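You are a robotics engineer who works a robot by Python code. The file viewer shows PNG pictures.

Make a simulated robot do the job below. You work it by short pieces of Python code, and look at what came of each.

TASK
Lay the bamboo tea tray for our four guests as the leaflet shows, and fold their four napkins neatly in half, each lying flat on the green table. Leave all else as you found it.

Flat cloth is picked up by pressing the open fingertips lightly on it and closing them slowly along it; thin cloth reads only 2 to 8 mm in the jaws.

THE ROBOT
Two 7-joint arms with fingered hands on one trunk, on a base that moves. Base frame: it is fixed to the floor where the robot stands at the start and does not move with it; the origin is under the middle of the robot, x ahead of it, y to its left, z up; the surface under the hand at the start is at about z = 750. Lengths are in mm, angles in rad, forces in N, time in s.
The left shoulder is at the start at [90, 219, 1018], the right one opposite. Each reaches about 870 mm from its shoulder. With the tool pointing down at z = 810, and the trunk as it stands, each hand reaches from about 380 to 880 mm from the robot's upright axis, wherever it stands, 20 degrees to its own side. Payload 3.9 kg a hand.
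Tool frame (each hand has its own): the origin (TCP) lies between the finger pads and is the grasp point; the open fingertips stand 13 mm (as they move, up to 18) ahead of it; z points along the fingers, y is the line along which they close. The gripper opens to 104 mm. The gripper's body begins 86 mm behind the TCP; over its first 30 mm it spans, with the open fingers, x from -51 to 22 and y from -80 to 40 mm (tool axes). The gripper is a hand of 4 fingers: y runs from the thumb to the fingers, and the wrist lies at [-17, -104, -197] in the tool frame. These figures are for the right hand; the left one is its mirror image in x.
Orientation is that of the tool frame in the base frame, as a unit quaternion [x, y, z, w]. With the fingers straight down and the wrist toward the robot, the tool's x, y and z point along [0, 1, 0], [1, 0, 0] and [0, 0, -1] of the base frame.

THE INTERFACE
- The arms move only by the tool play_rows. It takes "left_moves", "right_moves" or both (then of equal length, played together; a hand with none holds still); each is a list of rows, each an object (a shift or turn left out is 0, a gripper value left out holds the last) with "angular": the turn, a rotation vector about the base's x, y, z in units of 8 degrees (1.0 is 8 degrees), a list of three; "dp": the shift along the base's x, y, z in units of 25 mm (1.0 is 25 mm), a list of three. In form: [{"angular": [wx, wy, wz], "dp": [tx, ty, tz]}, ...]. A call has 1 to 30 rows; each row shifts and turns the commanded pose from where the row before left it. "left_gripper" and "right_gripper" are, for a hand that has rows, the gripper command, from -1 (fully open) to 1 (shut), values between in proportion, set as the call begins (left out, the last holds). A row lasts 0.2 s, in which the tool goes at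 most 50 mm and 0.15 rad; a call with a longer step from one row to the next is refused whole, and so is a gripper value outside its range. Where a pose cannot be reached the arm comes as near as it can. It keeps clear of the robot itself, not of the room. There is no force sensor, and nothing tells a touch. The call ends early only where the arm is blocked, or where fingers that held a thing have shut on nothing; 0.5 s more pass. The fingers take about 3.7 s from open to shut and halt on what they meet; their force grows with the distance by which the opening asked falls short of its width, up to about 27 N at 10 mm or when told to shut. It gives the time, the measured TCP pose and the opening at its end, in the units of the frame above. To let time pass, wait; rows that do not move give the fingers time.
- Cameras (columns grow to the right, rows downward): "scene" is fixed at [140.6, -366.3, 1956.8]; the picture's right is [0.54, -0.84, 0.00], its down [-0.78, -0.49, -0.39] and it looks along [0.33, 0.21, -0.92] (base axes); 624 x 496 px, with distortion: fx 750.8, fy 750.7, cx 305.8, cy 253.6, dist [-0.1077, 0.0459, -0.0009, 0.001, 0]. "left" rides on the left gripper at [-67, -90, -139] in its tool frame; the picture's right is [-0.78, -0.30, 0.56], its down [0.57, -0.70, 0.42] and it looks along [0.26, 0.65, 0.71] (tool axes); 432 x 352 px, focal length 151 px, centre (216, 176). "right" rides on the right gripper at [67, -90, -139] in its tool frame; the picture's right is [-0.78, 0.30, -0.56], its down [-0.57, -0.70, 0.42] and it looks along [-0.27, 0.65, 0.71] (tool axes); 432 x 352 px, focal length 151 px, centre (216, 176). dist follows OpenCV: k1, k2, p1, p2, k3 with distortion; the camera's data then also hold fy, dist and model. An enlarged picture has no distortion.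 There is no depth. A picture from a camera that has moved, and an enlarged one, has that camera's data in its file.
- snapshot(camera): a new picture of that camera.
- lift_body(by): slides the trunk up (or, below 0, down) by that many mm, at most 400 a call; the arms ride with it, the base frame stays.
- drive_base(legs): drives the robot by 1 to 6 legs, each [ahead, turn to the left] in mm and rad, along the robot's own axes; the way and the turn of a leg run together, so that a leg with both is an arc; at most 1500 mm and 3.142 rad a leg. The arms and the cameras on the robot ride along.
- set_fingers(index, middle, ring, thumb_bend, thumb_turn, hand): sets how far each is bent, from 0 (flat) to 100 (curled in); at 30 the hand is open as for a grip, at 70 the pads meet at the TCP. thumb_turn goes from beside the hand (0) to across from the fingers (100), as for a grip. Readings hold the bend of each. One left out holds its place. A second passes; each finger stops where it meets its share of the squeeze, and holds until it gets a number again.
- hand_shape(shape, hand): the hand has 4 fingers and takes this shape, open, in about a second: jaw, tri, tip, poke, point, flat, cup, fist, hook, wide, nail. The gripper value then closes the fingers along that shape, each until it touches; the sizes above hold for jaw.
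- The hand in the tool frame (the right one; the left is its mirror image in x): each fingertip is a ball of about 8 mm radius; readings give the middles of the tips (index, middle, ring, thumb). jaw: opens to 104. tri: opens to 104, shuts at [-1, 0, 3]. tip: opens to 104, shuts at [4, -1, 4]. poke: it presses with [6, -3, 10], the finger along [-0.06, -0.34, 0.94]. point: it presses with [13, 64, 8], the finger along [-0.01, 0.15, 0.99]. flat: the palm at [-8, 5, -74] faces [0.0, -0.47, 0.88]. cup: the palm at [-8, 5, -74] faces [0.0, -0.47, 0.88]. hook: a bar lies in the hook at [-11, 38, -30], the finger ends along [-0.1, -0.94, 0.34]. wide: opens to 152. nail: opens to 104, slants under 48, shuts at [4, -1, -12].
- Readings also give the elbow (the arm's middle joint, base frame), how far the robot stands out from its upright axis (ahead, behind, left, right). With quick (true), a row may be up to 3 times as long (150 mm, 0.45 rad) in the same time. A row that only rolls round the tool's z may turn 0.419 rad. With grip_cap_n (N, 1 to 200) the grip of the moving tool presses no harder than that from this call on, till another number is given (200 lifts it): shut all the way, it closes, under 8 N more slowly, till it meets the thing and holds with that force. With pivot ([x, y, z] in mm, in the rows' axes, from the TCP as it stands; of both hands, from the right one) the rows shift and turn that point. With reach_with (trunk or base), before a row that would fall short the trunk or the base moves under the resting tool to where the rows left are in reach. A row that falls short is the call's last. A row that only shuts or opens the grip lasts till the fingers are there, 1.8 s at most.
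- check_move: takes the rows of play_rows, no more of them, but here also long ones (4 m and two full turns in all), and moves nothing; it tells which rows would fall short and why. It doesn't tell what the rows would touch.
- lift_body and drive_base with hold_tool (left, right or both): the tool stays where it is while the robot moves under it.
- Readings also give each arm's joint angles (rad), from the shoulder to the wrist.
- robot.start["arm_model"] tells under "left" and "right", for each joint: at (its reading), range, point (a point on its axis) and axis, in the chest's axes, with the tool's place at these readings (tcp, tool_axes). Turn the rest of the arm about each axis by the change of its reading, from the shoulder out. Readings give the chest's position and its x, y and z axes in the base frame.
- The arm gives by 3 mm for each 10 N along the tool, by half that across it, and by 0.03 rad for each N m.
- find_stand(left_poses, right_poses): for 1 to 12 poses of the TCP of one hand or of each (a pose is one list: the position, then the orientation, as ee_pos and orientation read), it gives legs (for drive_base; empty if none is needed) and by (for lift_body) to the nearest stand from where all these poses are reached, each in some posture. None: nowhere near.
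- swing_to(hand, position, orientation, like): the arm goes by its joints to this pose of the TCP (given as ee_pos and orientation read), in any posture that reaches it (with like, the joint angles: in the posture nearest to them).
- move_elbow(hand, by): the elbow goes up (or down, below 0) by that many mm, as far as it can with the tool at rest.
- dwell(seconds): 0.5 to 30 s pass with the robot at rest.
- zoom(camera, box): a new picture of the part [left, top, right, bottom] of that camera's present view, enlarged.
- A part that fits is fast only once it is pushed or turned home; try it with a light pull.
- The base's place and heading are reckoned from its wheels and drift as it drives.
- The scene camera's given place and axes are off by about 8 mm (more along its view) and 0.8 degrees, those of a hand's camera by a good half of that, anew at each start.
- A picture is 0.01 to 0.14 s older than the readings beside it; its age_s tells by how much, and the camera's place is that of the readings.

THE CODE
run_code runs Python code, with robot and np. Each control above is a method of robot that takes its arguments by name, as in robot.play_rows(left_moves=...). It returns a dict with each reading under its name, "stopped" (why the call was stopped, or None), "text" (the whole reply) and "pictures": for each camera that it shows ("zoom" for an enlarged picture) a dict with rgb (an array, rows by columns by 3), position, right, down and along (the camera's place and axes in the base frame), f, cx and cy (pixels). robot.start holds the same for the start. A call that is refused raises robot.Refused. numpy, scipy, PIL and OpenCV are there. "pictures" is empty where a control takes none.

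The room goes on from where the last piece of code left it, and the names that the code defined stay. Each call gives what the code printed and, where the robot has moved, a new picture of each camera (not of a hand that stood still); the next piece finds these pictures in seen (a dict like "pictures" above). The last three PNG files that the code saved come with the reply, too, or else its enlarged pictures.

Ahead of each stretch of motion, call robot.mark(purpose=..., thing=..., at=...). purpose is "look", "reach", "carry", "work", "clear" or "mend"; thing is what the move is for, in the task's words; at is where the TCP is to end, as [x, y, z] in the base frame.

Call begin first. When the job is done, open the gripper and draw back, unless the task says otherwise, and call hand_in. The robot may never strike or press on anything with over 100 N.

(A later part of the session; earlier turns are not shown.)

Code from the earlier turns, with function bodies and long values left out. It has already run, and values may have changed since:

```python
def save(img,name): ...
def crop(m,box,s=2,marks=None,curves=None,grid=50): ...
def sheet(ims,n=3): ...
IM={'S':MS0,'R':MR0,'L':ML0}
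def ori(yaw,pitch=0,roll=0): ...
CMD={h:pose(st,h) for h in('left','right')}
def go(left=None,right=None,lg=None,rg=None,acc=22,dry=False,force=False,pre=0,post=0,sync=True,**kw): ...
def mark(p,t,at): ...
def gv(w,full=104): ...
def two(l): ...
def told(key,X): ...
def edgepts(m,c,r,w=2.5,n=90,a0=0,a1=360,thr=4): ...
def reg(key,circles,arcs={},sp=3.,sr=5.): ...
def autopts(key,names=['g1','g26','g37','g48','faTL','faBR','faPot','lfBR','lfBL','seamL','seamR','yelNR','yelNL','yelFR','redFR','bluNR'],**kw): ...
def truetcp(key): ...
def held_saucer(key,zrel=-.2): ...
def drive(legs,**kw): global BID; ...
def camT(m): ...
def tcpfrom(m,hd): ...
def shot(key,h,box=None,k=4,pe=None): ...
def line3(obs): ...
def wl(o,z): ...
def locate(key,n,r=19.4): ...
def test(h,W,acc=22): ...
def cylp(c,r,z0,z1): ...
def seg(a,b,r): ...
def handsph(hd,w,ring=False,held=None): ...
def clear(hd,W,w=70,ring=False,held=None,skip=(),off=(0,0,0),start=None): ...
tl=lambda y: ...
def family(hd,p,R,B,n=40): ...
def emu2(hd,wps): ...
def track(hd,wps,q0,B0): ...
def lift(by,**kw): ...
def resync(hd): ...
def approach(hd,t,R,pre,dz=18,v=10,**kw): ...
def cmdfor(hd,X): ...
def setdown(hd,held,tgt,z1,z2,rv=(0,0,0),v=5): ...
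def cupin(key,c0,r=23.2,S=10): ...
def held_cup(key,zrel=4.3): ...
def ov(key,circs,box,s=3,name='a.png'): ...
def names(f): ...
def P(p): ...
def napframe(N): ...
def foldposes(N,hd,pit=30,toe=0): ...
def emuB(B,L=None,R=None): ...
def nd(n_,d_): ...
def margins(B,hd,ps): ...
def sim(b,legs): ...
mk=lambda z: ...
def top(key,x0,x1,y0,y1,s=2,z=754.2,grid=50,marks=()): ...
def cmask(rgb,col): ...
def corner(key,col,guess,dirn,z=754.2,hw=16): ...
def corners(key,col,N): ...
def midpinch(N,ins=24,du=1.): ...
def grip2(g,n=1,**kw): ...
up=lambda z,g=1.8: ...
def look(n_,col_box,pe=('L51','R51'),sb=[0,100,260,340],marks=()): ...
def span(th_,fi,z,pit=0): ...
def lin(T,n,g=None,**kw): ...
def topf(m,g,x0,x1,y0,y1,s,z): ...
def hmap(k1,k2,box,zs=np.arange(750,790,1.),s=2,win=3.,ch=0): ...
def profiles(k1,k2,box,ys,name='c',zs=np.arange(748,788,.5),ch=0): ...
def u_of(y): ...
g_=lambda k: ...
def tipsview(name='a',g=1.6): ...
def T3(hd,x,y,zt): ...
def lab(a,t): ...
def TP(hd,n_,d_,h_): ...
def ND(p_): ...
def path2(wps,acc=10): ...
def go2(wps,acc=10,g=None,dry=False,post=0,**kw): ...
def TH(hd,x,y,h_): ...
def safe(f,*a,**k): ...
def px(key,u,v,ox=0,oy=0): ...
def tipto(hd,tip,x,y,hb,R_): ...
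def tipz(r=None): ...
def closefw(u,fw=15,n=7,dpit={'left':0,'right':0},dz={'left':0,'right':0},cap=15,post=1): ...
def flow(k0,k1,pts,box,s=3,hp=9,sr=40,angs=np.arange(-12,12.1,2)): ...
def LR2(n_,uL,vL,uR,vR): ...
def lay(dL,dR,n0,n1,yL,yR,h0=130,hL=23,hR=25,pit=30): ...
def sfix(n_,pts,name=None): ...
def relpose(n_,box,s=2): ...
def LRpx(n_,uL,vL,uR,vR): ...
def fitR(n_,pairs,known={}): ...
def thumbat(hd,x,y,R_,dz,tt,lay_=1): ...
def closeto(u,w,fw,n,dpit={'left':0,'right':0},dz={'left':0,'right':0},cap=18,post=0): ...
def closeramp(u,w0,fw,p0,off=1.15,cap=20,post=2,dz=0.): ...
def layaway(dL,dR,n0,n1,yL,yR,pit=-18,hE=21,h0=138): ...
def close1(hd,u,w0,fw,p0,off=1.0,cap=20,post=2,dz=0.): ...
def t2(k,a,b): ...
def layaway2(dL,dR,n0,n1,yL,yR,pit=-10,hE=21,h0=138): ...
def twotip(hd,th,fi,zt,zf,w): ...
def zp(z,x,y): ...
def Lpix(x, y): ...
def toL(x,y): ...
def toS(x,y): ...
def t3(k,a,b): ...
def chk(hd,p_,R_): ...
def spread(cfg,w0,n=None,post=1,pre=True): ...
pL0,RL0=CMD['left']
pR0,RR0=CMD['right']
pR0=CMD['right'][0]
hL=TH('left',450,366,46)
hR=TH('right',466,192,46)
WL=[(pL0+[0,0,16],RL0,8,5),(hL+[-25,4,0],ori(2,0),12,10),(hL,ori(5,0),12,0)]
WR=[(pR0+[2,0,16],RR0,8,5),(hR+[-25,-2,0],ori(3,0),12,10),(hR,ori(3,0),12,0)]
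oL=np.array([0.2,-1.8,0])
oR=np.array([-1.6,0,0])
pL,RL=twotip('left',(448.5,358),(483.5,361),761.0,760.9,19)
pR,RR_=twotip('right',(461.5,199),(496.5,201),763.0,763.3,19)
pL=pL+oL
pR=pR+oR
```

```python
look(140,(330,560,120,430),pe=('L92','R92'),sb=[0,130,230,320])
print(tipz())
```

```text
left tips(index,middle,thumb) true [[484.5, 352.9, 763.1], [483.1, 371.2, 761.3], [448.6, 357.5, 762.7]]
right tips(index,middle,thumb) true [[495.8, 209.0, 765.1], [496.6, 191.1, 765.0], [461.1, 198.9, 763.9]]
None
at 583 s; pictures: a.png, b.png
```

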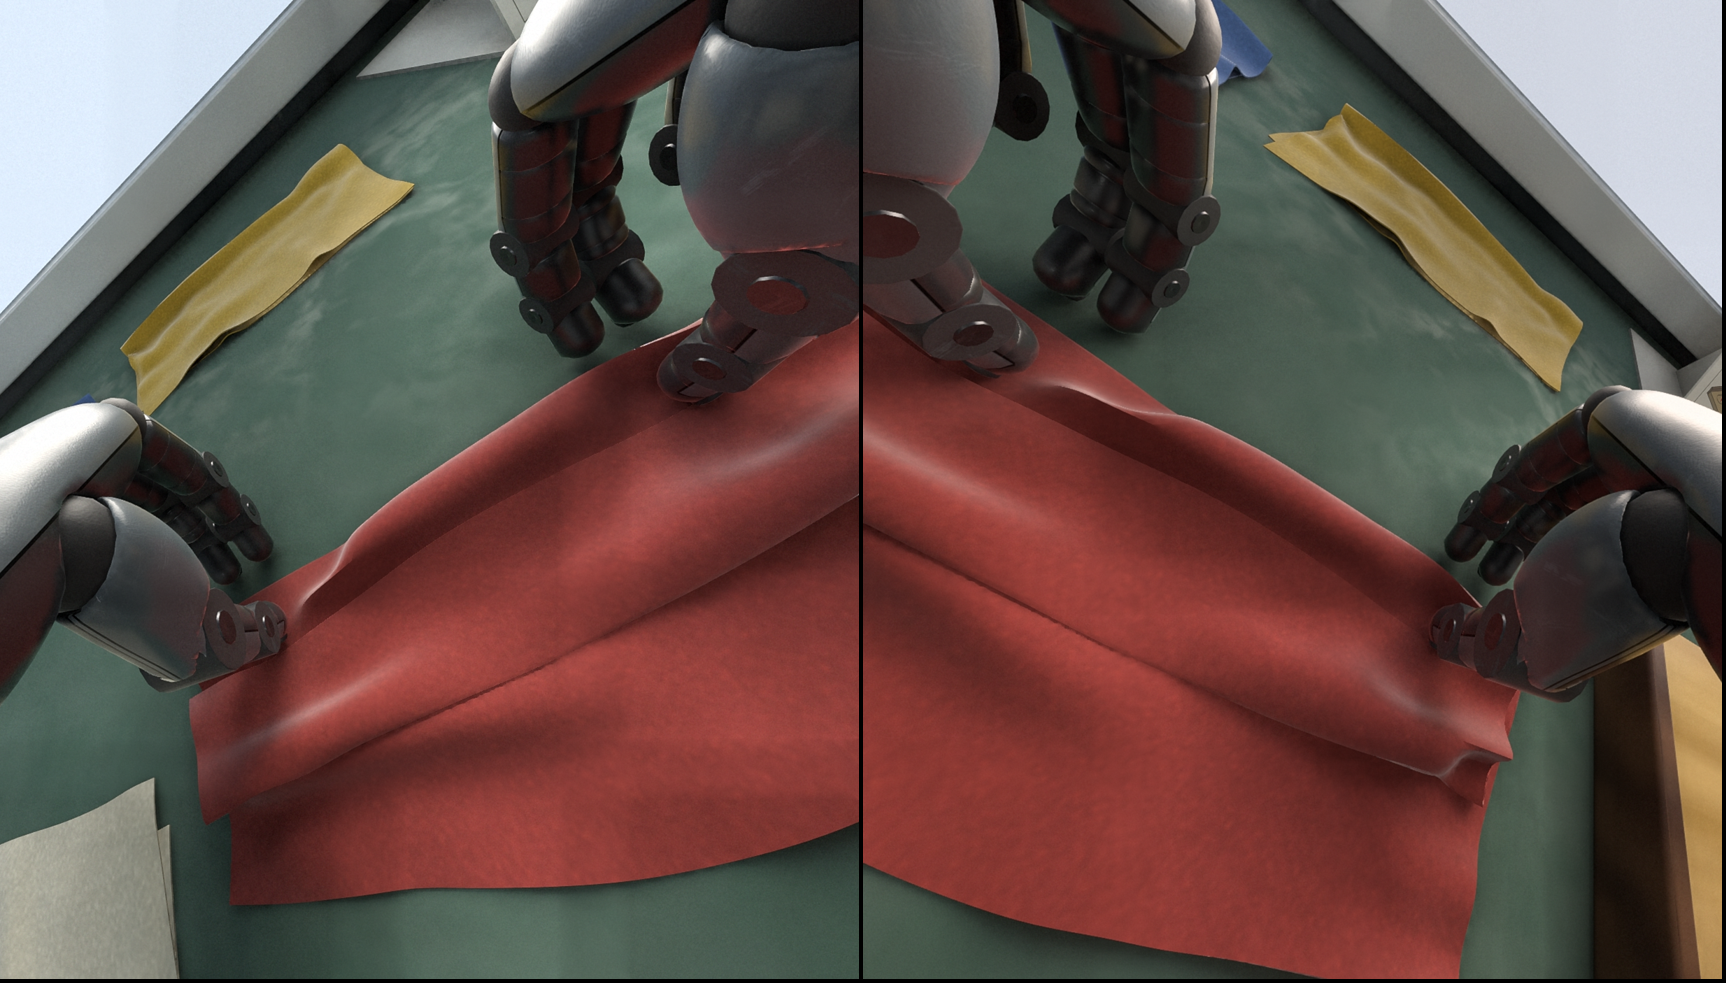

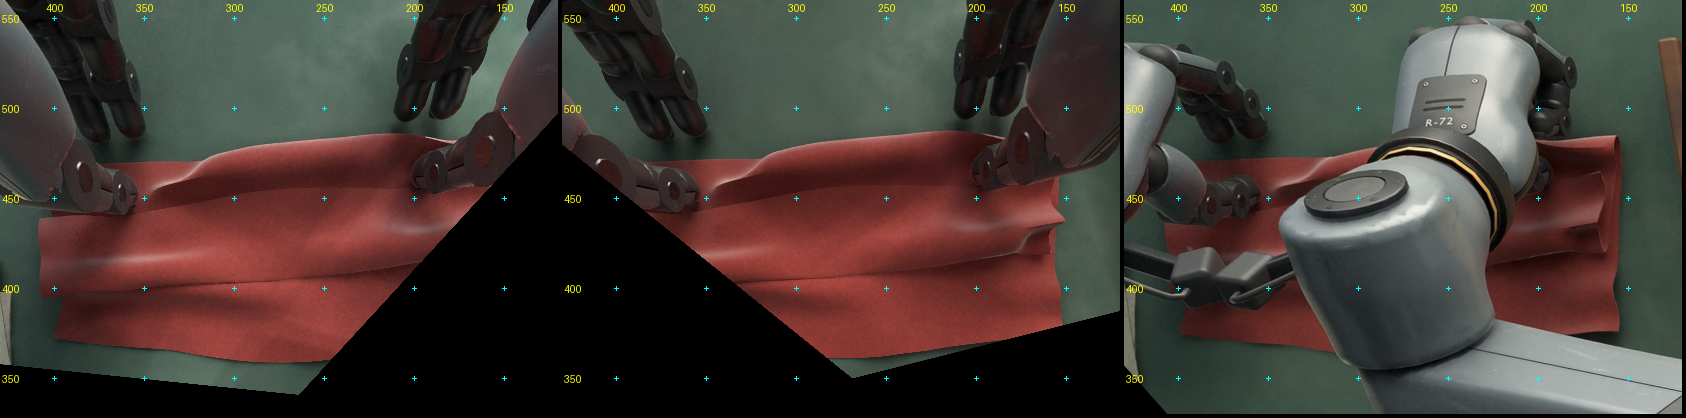

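```python
for hd in('left','right'):
    R_=CMD[hd][1];y_=R_.apply([0,1,0]);print(hd,CMD[hd][0].round(1),'yaw',np.degrees(np.arctan2(y_[1],y_[0])).round(1),'pitch',np.degrees(np.arcsin(y_[2])).round(2))
```

```text
left [475.9 361.3 763.4] yaw 4.9 pitch 2.13
right [486.5 203.9 766.2] yaw 3.3 pitch 2.78
at 583 s; pictures: none, as the robot has not moved
```

```python
u=u_of(4.1)
mark('reach','red napkin',(CMD['left'][0]+CMD['right'][0])/2)
closeramp(u,19,{'left':-3.,'right':0.},2.6,off=1.0,cap=20,post=3,dz=-.3)
look(141,(330,560,120,430),pe=('L92','R92'),sb=[0,130,230,320])
```

```text
t=586.0 stopped=None
 left [472.8 363.1 763.5] yaw 4.4 err [-0.1  2.   0.4] rot [-12.  -1.  -9.] gap 0.0 bend [ 70.  72. 100.  70. 100.] elbow [ 363.  664. 1146.] q [1.31, 0.55, -2.09, 2.02, 0.23, -1.26, 2.25]
 right [486.8 205.1 769.1] yaw 4.2 err [0.3 1.2 3.2] rot [13. -9. 17.] gap 0.0 bend [ 70.  70. 100.  70. 100.] elbow [ 238. -128. 1054.] q [0.09, 1.12, -1.1, 2.23, -0.23, -1.11, 1.59] 
 base [47.4, 318.1, 0.172] chest [53.1, 318.7, 1201.3]
left tips(index,middle,thumb) true [[467.1, 353.1, 762.2], [460.9, 370.1, 762.2], [460.0, 359.9, 761.6]]
right tips(index,middle,thumb) true [[480.7, 208.3, 765.8], [482.8, 190.7, 764.3], [469.1, 199.7, 763.8]]
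at 593 s; pictures: scene, right, left, a.png, b.png
```

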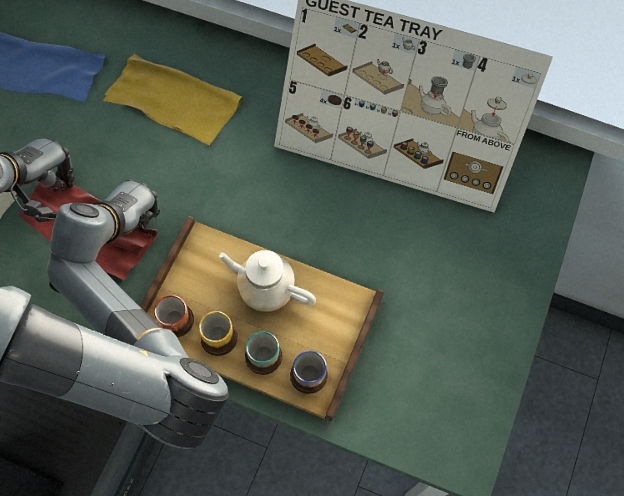

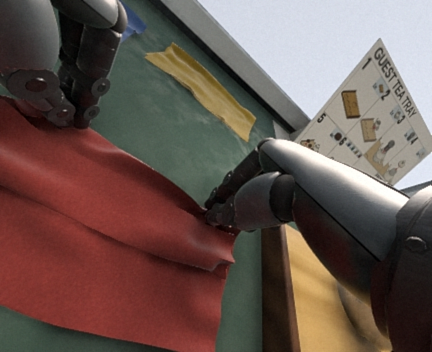

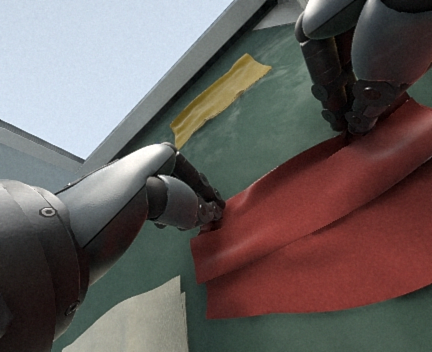

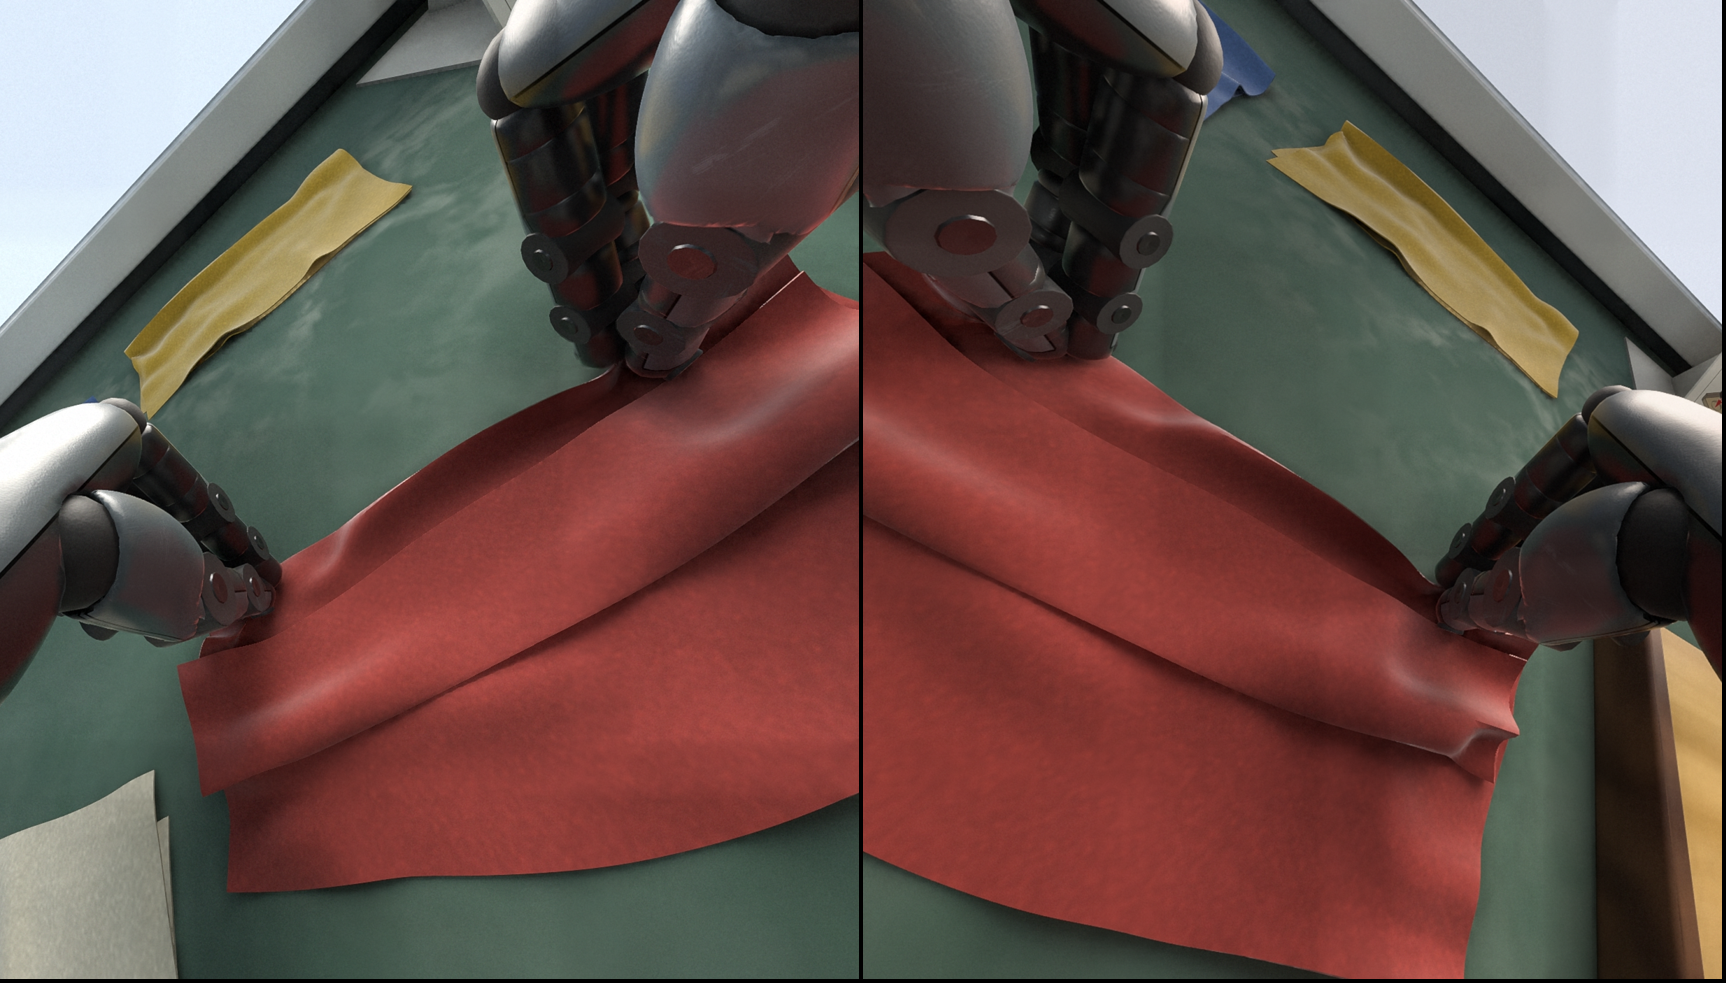

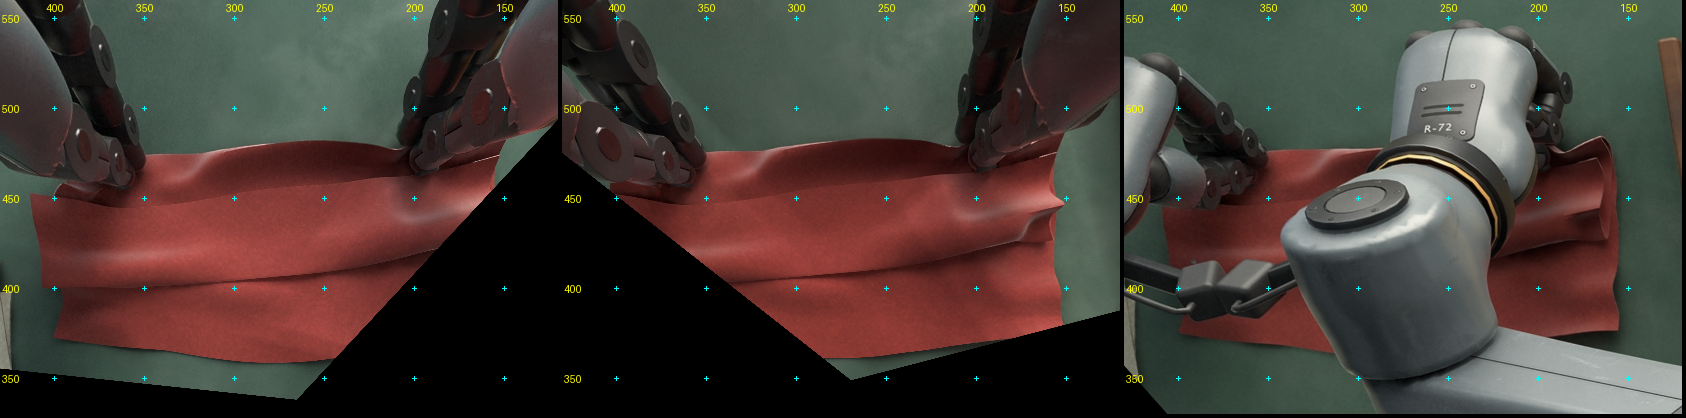

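```python
pL,RL=CMD['left'];pR,RR_=CMD['right']
mark('work','red napkin',(pL+pR)/2+[0,0,22])
safe(lin,{'left':(pL+[0,0,22],None),'right':(pR+[0,0,22],None)},4)
tipz()
look(142,(330,560,120,430),pe=('L92','R92'),sb=[0,130,230,320])
```

```text
t=593.9 stopped=None
 left [473.6 362.8 785.2] yaw 4.4 err [0.7 1.7 0.1] rot [-9. -4. -9.] gap 0.0 bend [ 70.  72.  98.  70. 100.] elbow [ 365.  668. 1161.] q [1.36, 0.58, -2.07, 2.08, 0.27, -1.28, 2.25]
 right [488.4 204.  788.1] yaw 4.1 err [1.9 0.1 0.2] rot [10. -3. 15.] gap 0.0 bend [ 71.  70. 100.  70. 100.] elbow [ 240. -132. 1062.] q [0.1, 1.15, -1.07, 2.29, -0.18, -1.15, 1.56] 
 base [47.4, 318.1, 0.172] chest [53.9, 318.5, 1200.7]
left [[-6.6, 6.0, 4.1], [11.5, 2.0, 3.5], [29.6, -7.1, -59.2], [0.0, -4.1, 3.0]]
right [[6.4, -0.2, 2.8], [-10.9, 5.2, 5.1], [-29.9, -4.0, -64.4], [-1.1, -6.8, 4.4]]
left tips(index,middle,thumb) true [[470.7, 353.1, 783.2], [465.3, 370.8, 783.4], [460.1, 358.9, 783.7]]
right tips(index,middle,thumb) true [[478.9, 206.5, 785.8], [485.7, 189.7, 783.7], [473.0, 198.6, 783.7]]
at 600 s; pictures: scene, right, left, a.png, b.png
```

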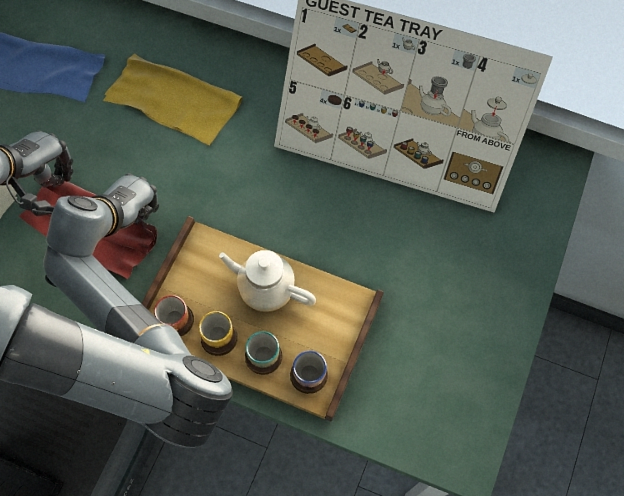

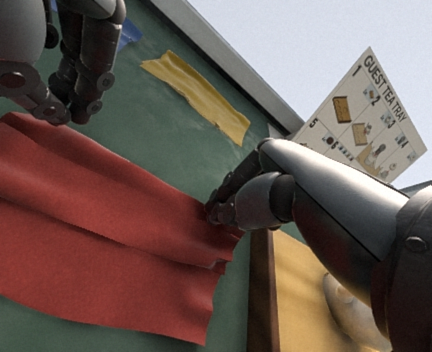

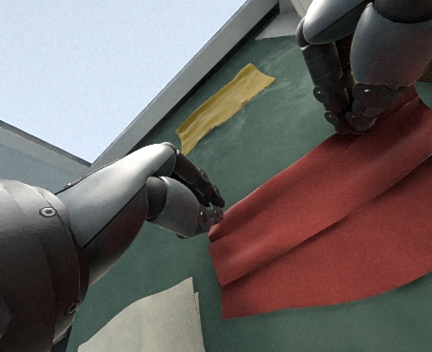

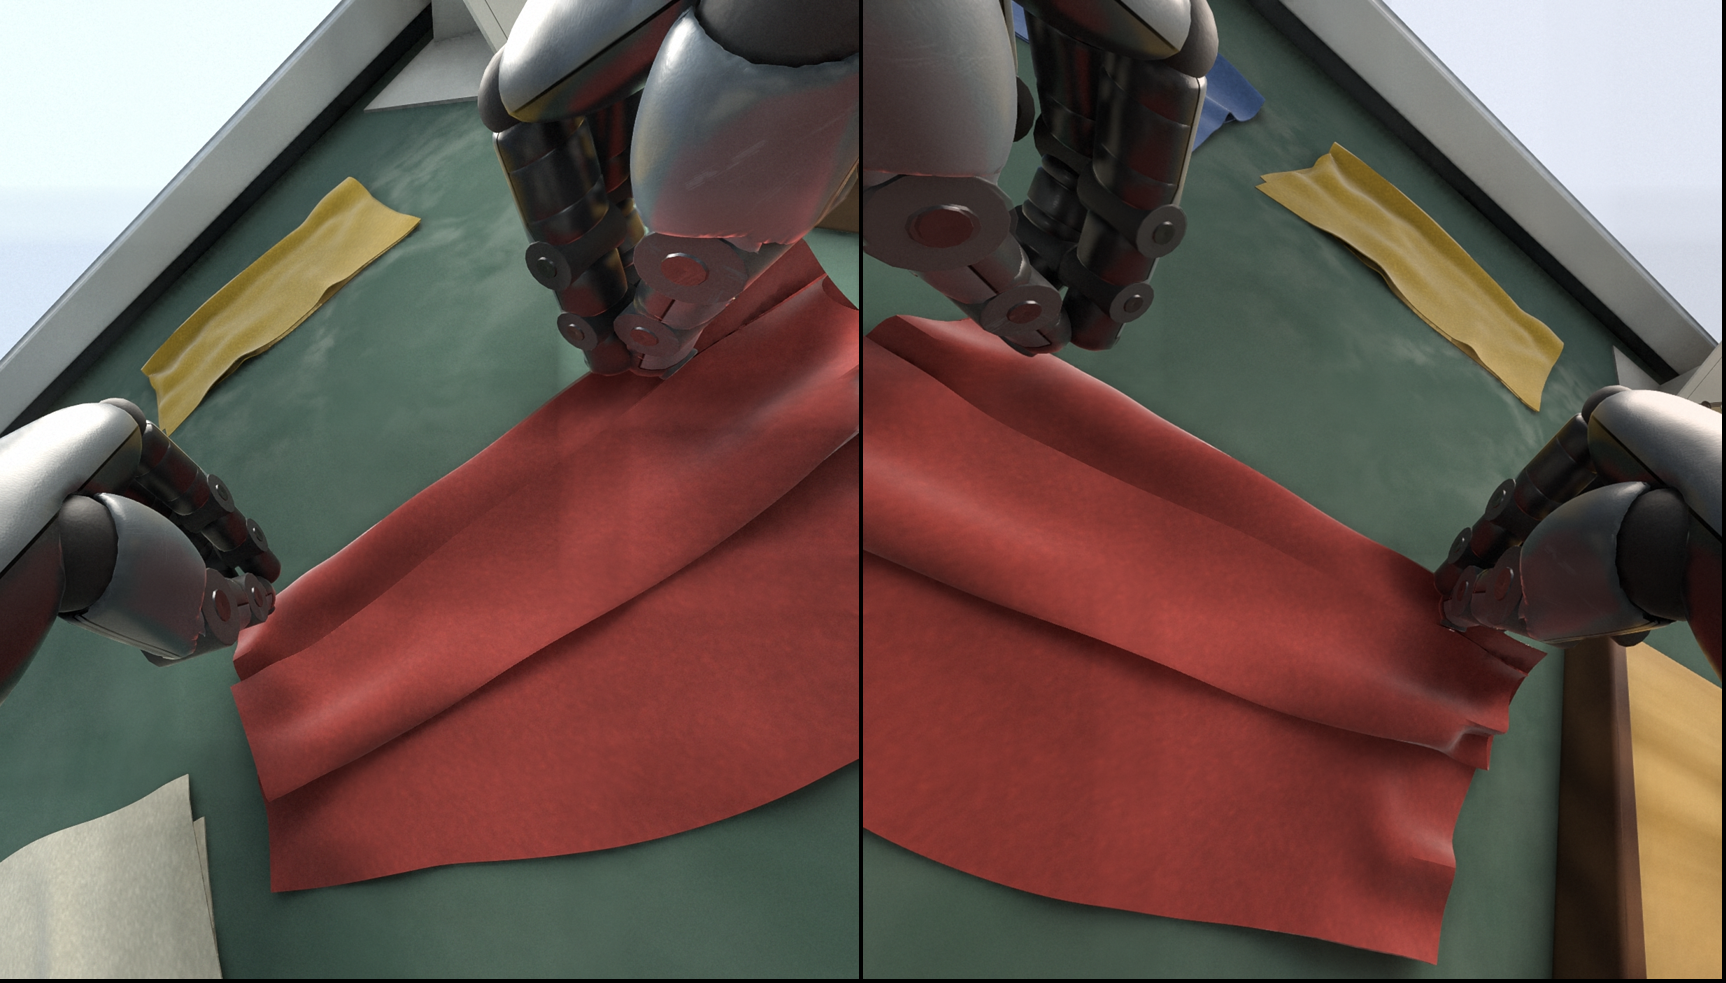

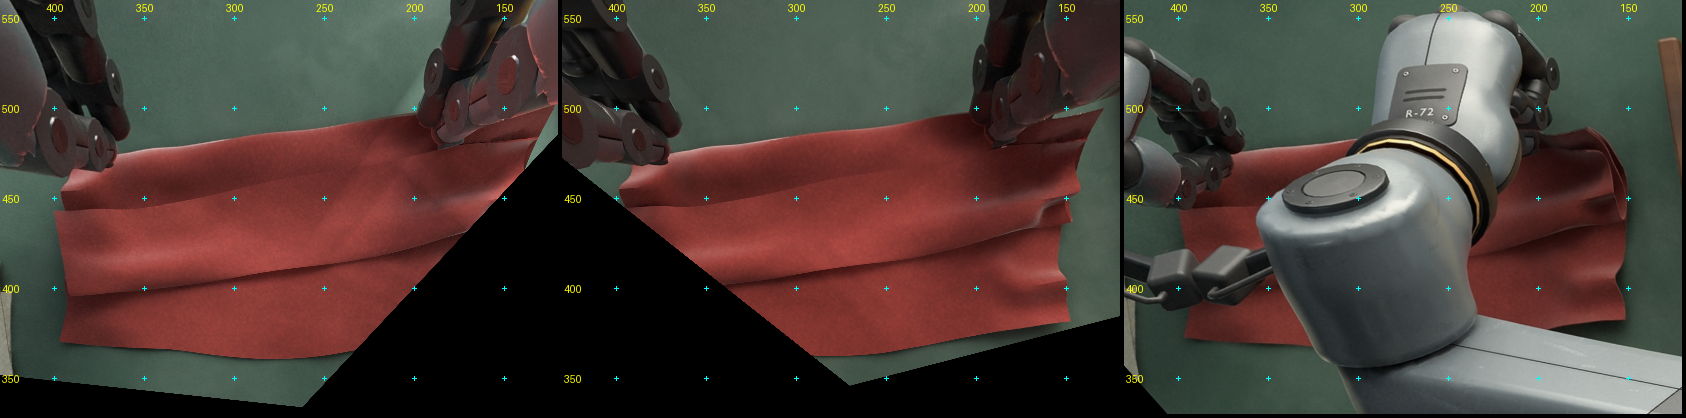

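```python
save(sheet([crop(IM['R142'],[700,330,1228,760],1.6,grid=0),crop(IM['L142'],[1200,700,1600,1150],1.55,grid=0)],2),'a')
save(sheet([crop(IM['L142'],[500,330,1100,760],1.5,grid=0),crop(IM['R142'],[200,700,700,1180],1.35,grid=0)],2),'b')
save(up(crop(IM['S142'],None,1,grid=0),1) if False else crop(IM['S142'],[0,0,IM['S142'].shape[1] if hasattr(IM['S142'],'shape') else 1200,1000],1,grid=0),'c')
```

```text
at 600 s; pictures: a.png, b.png, c.png
```

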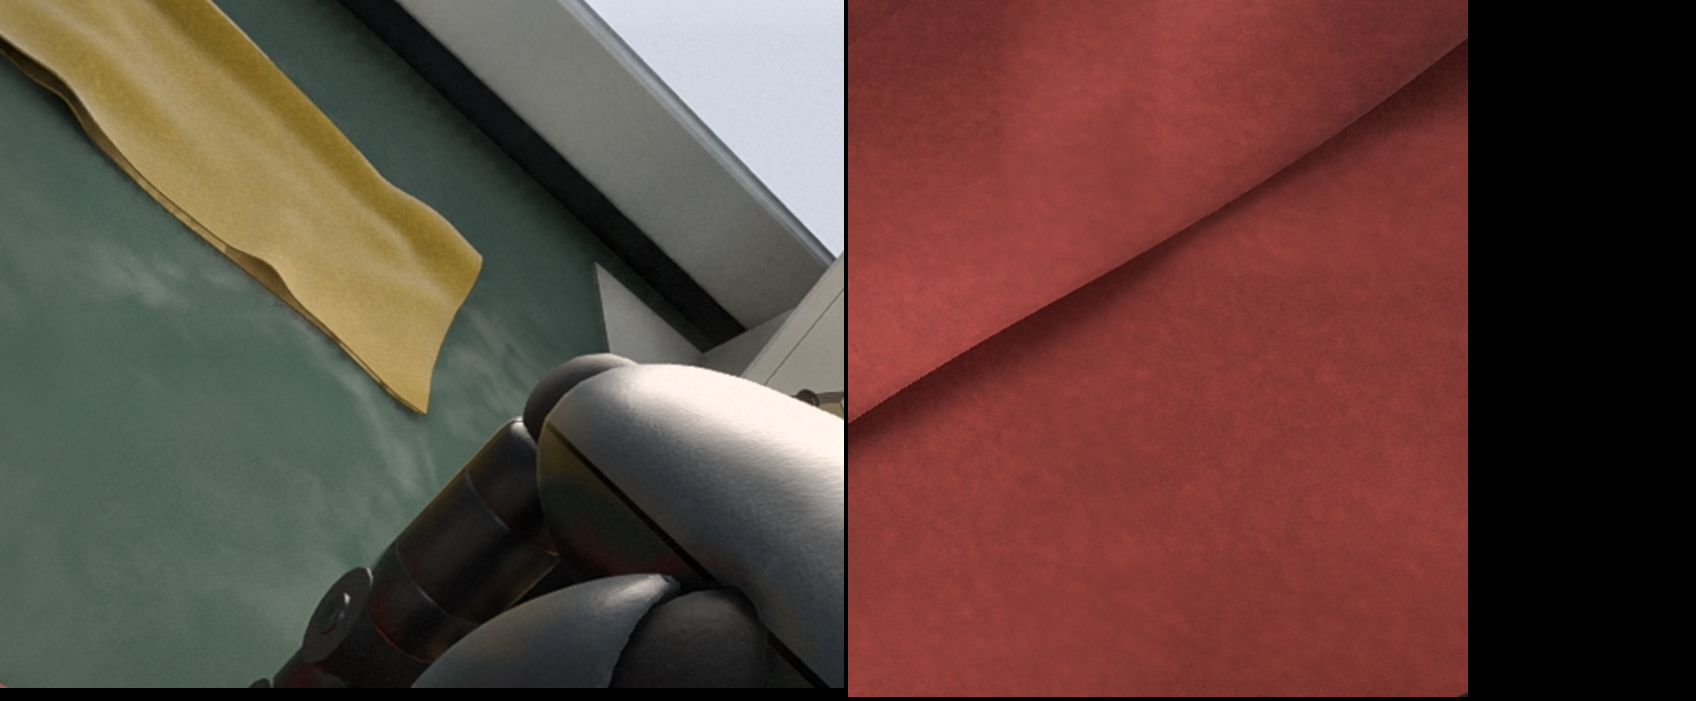

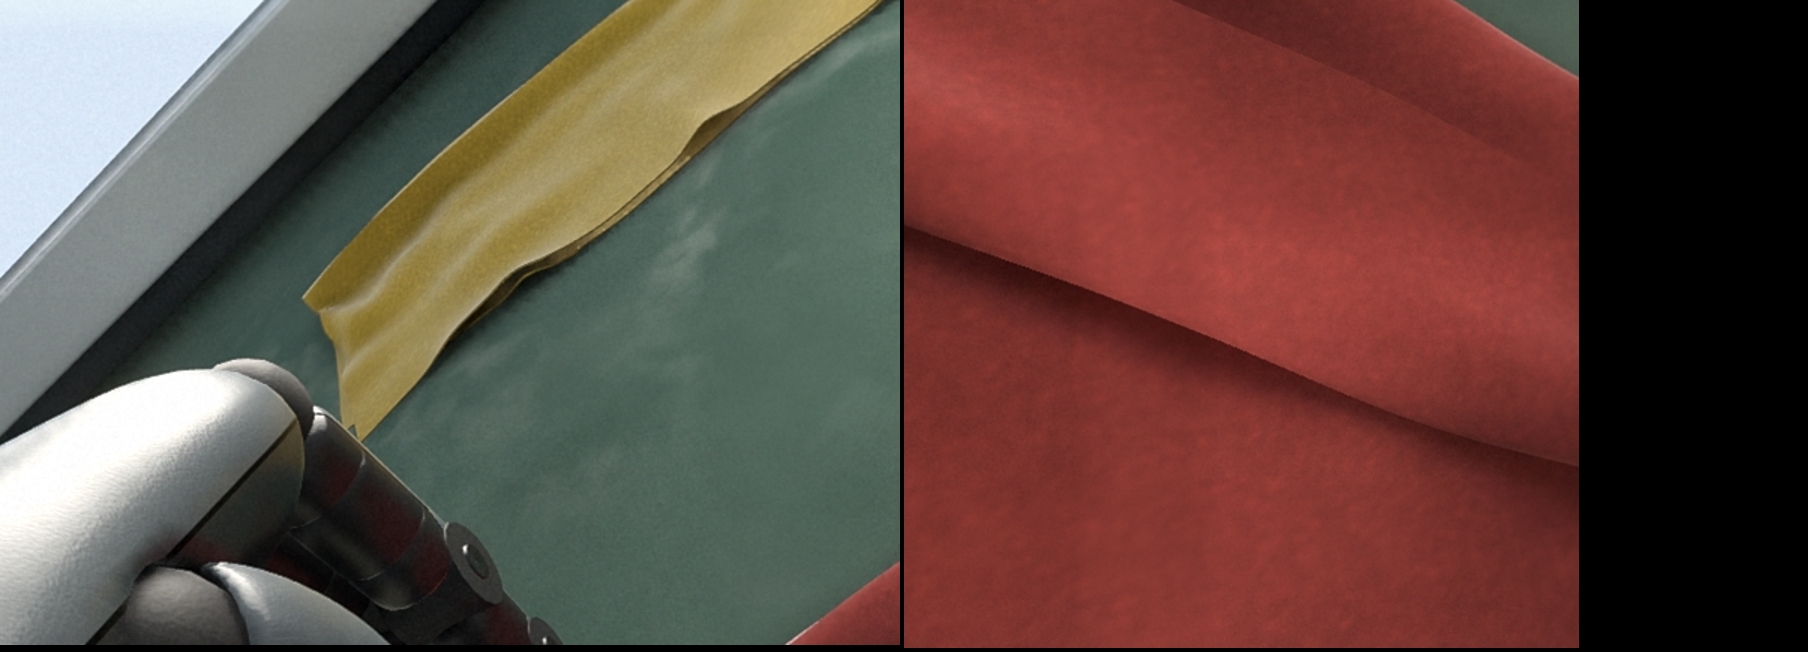

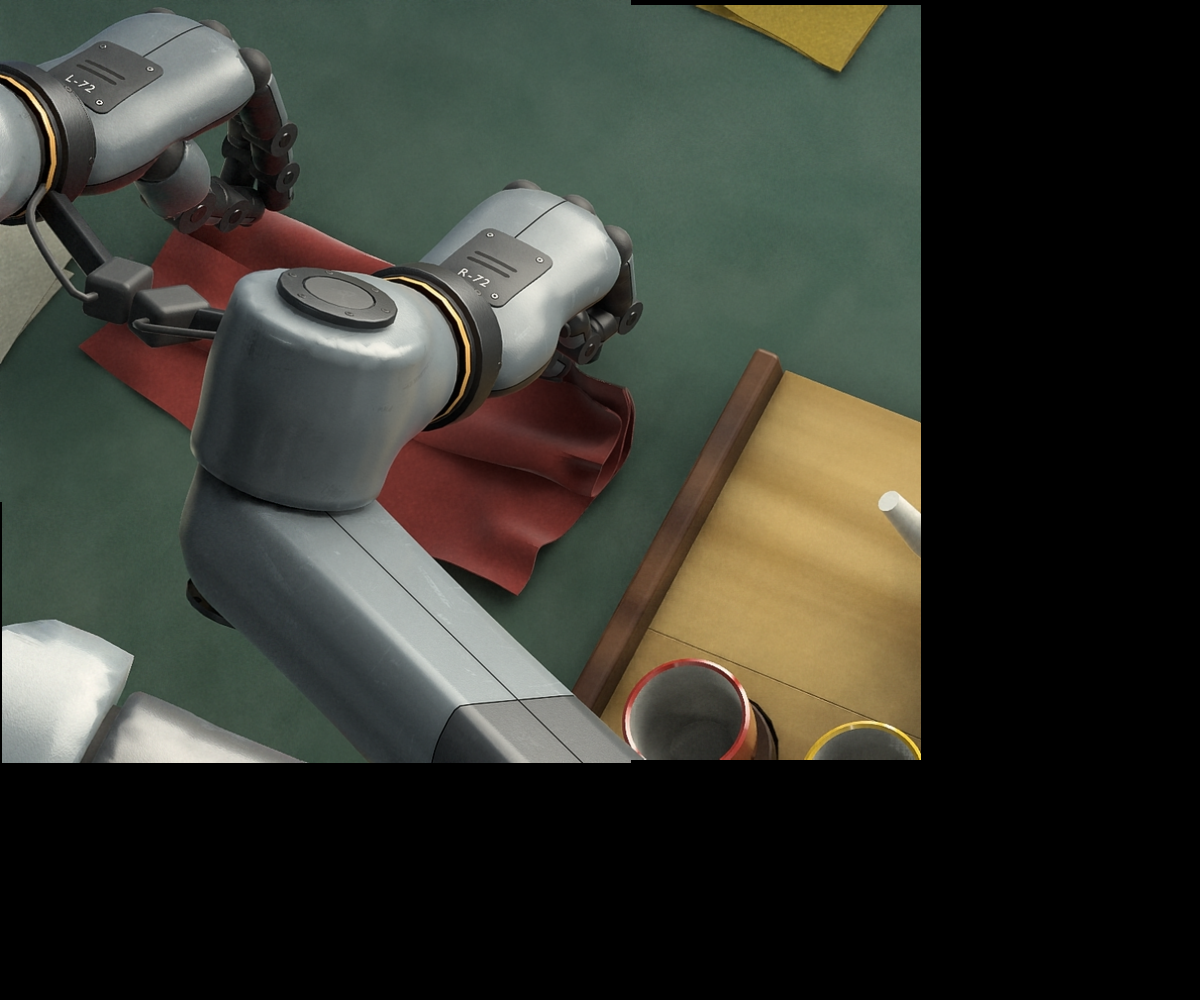

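```python
save(sheet([crop(IM['L142'],[1250,300,1728,750],1.8,grid=0),crop(IM['R142'],[650,750,1050,1150],2,grid=0)],2),'a')
save(sheet([crop(IM['R142'],[0,330,520,760],1.7,grid=0),crop(IM['L142'],[760,700,1200,1180],1.55,grid=0)],2),'b')
print(t3(142,(233,660),(868,334)), t3(142,(232,687),(864,352)))
```

```text
(array([441. , 380. , 775.4]), [3.4, 3.4]) (array([459.9, 429.8, 707. ]), [1.9, 1.9])
at 600 s; pictures: a.png, b.png
```

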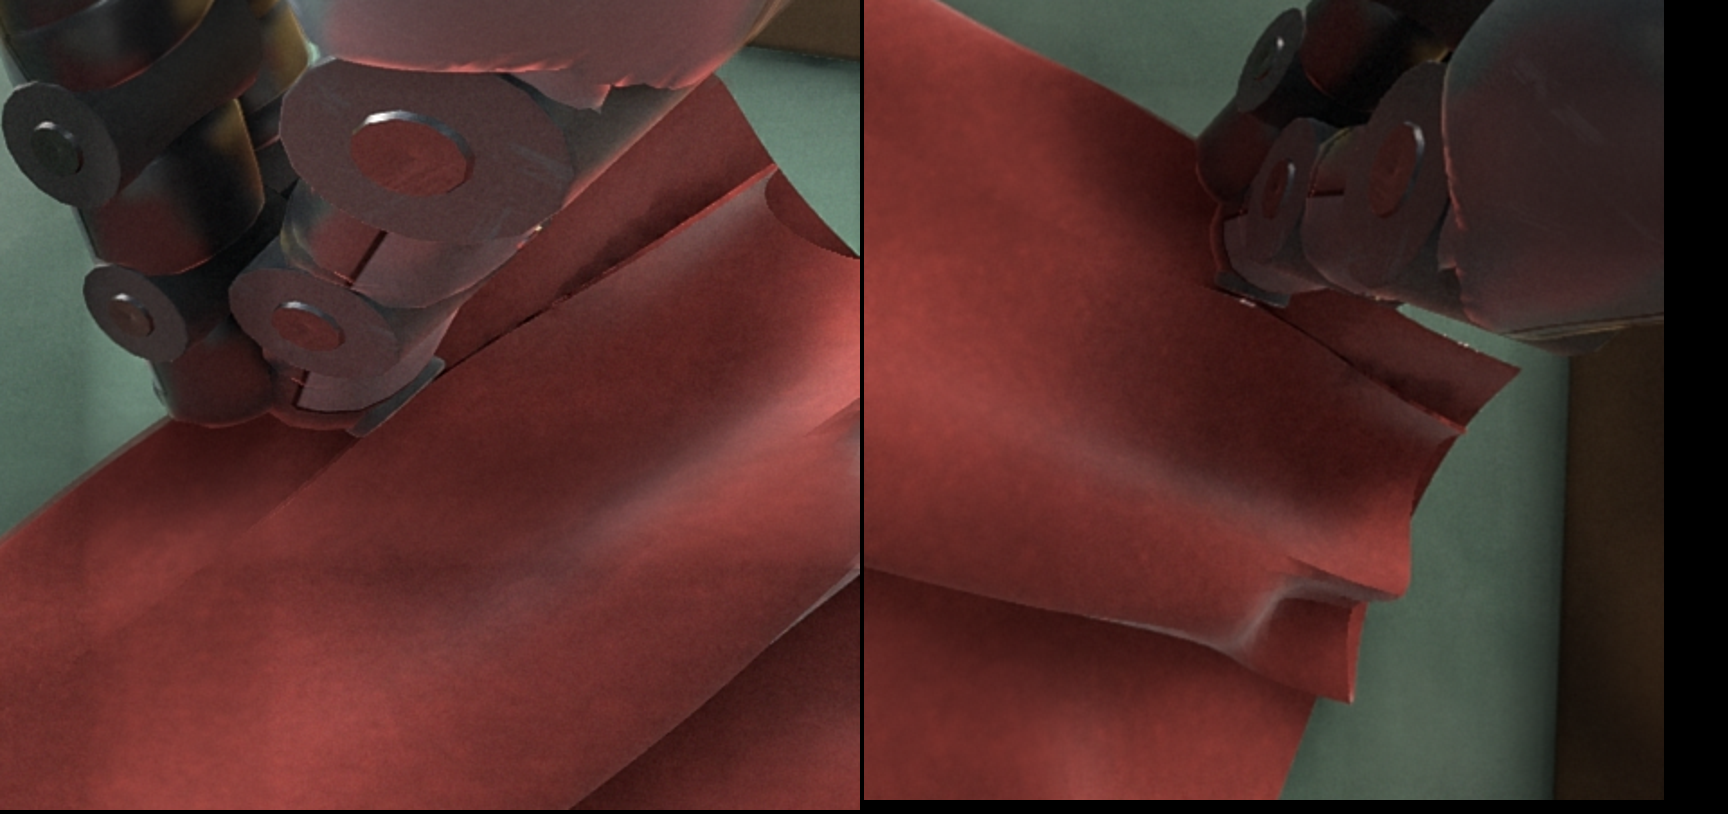

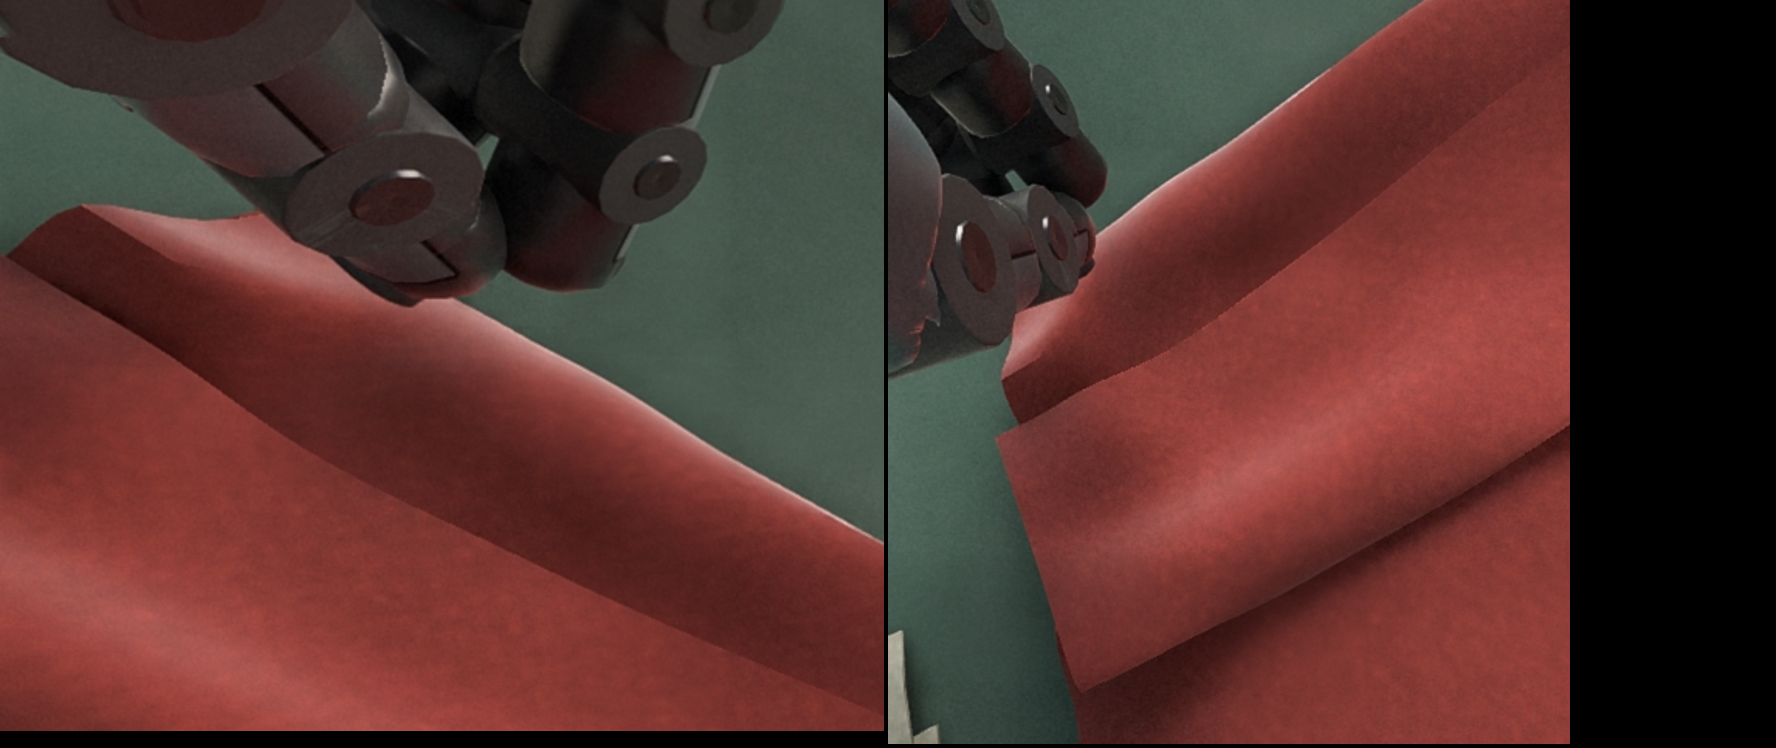

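```python
profiles('L142','R142',(390,500,290,375),[360,350,340,330,315,300],'a')
save(sheet([top('L142',400,500,290,410,6,z=z_,grid=10) for z_ in (757,766)]+[top('R142',400,500,290,410,6,z=z_,grid=10) for z_ in (757,766)],2),'b')
```

```text
at 600 s; pictures: a.png, b.png
```

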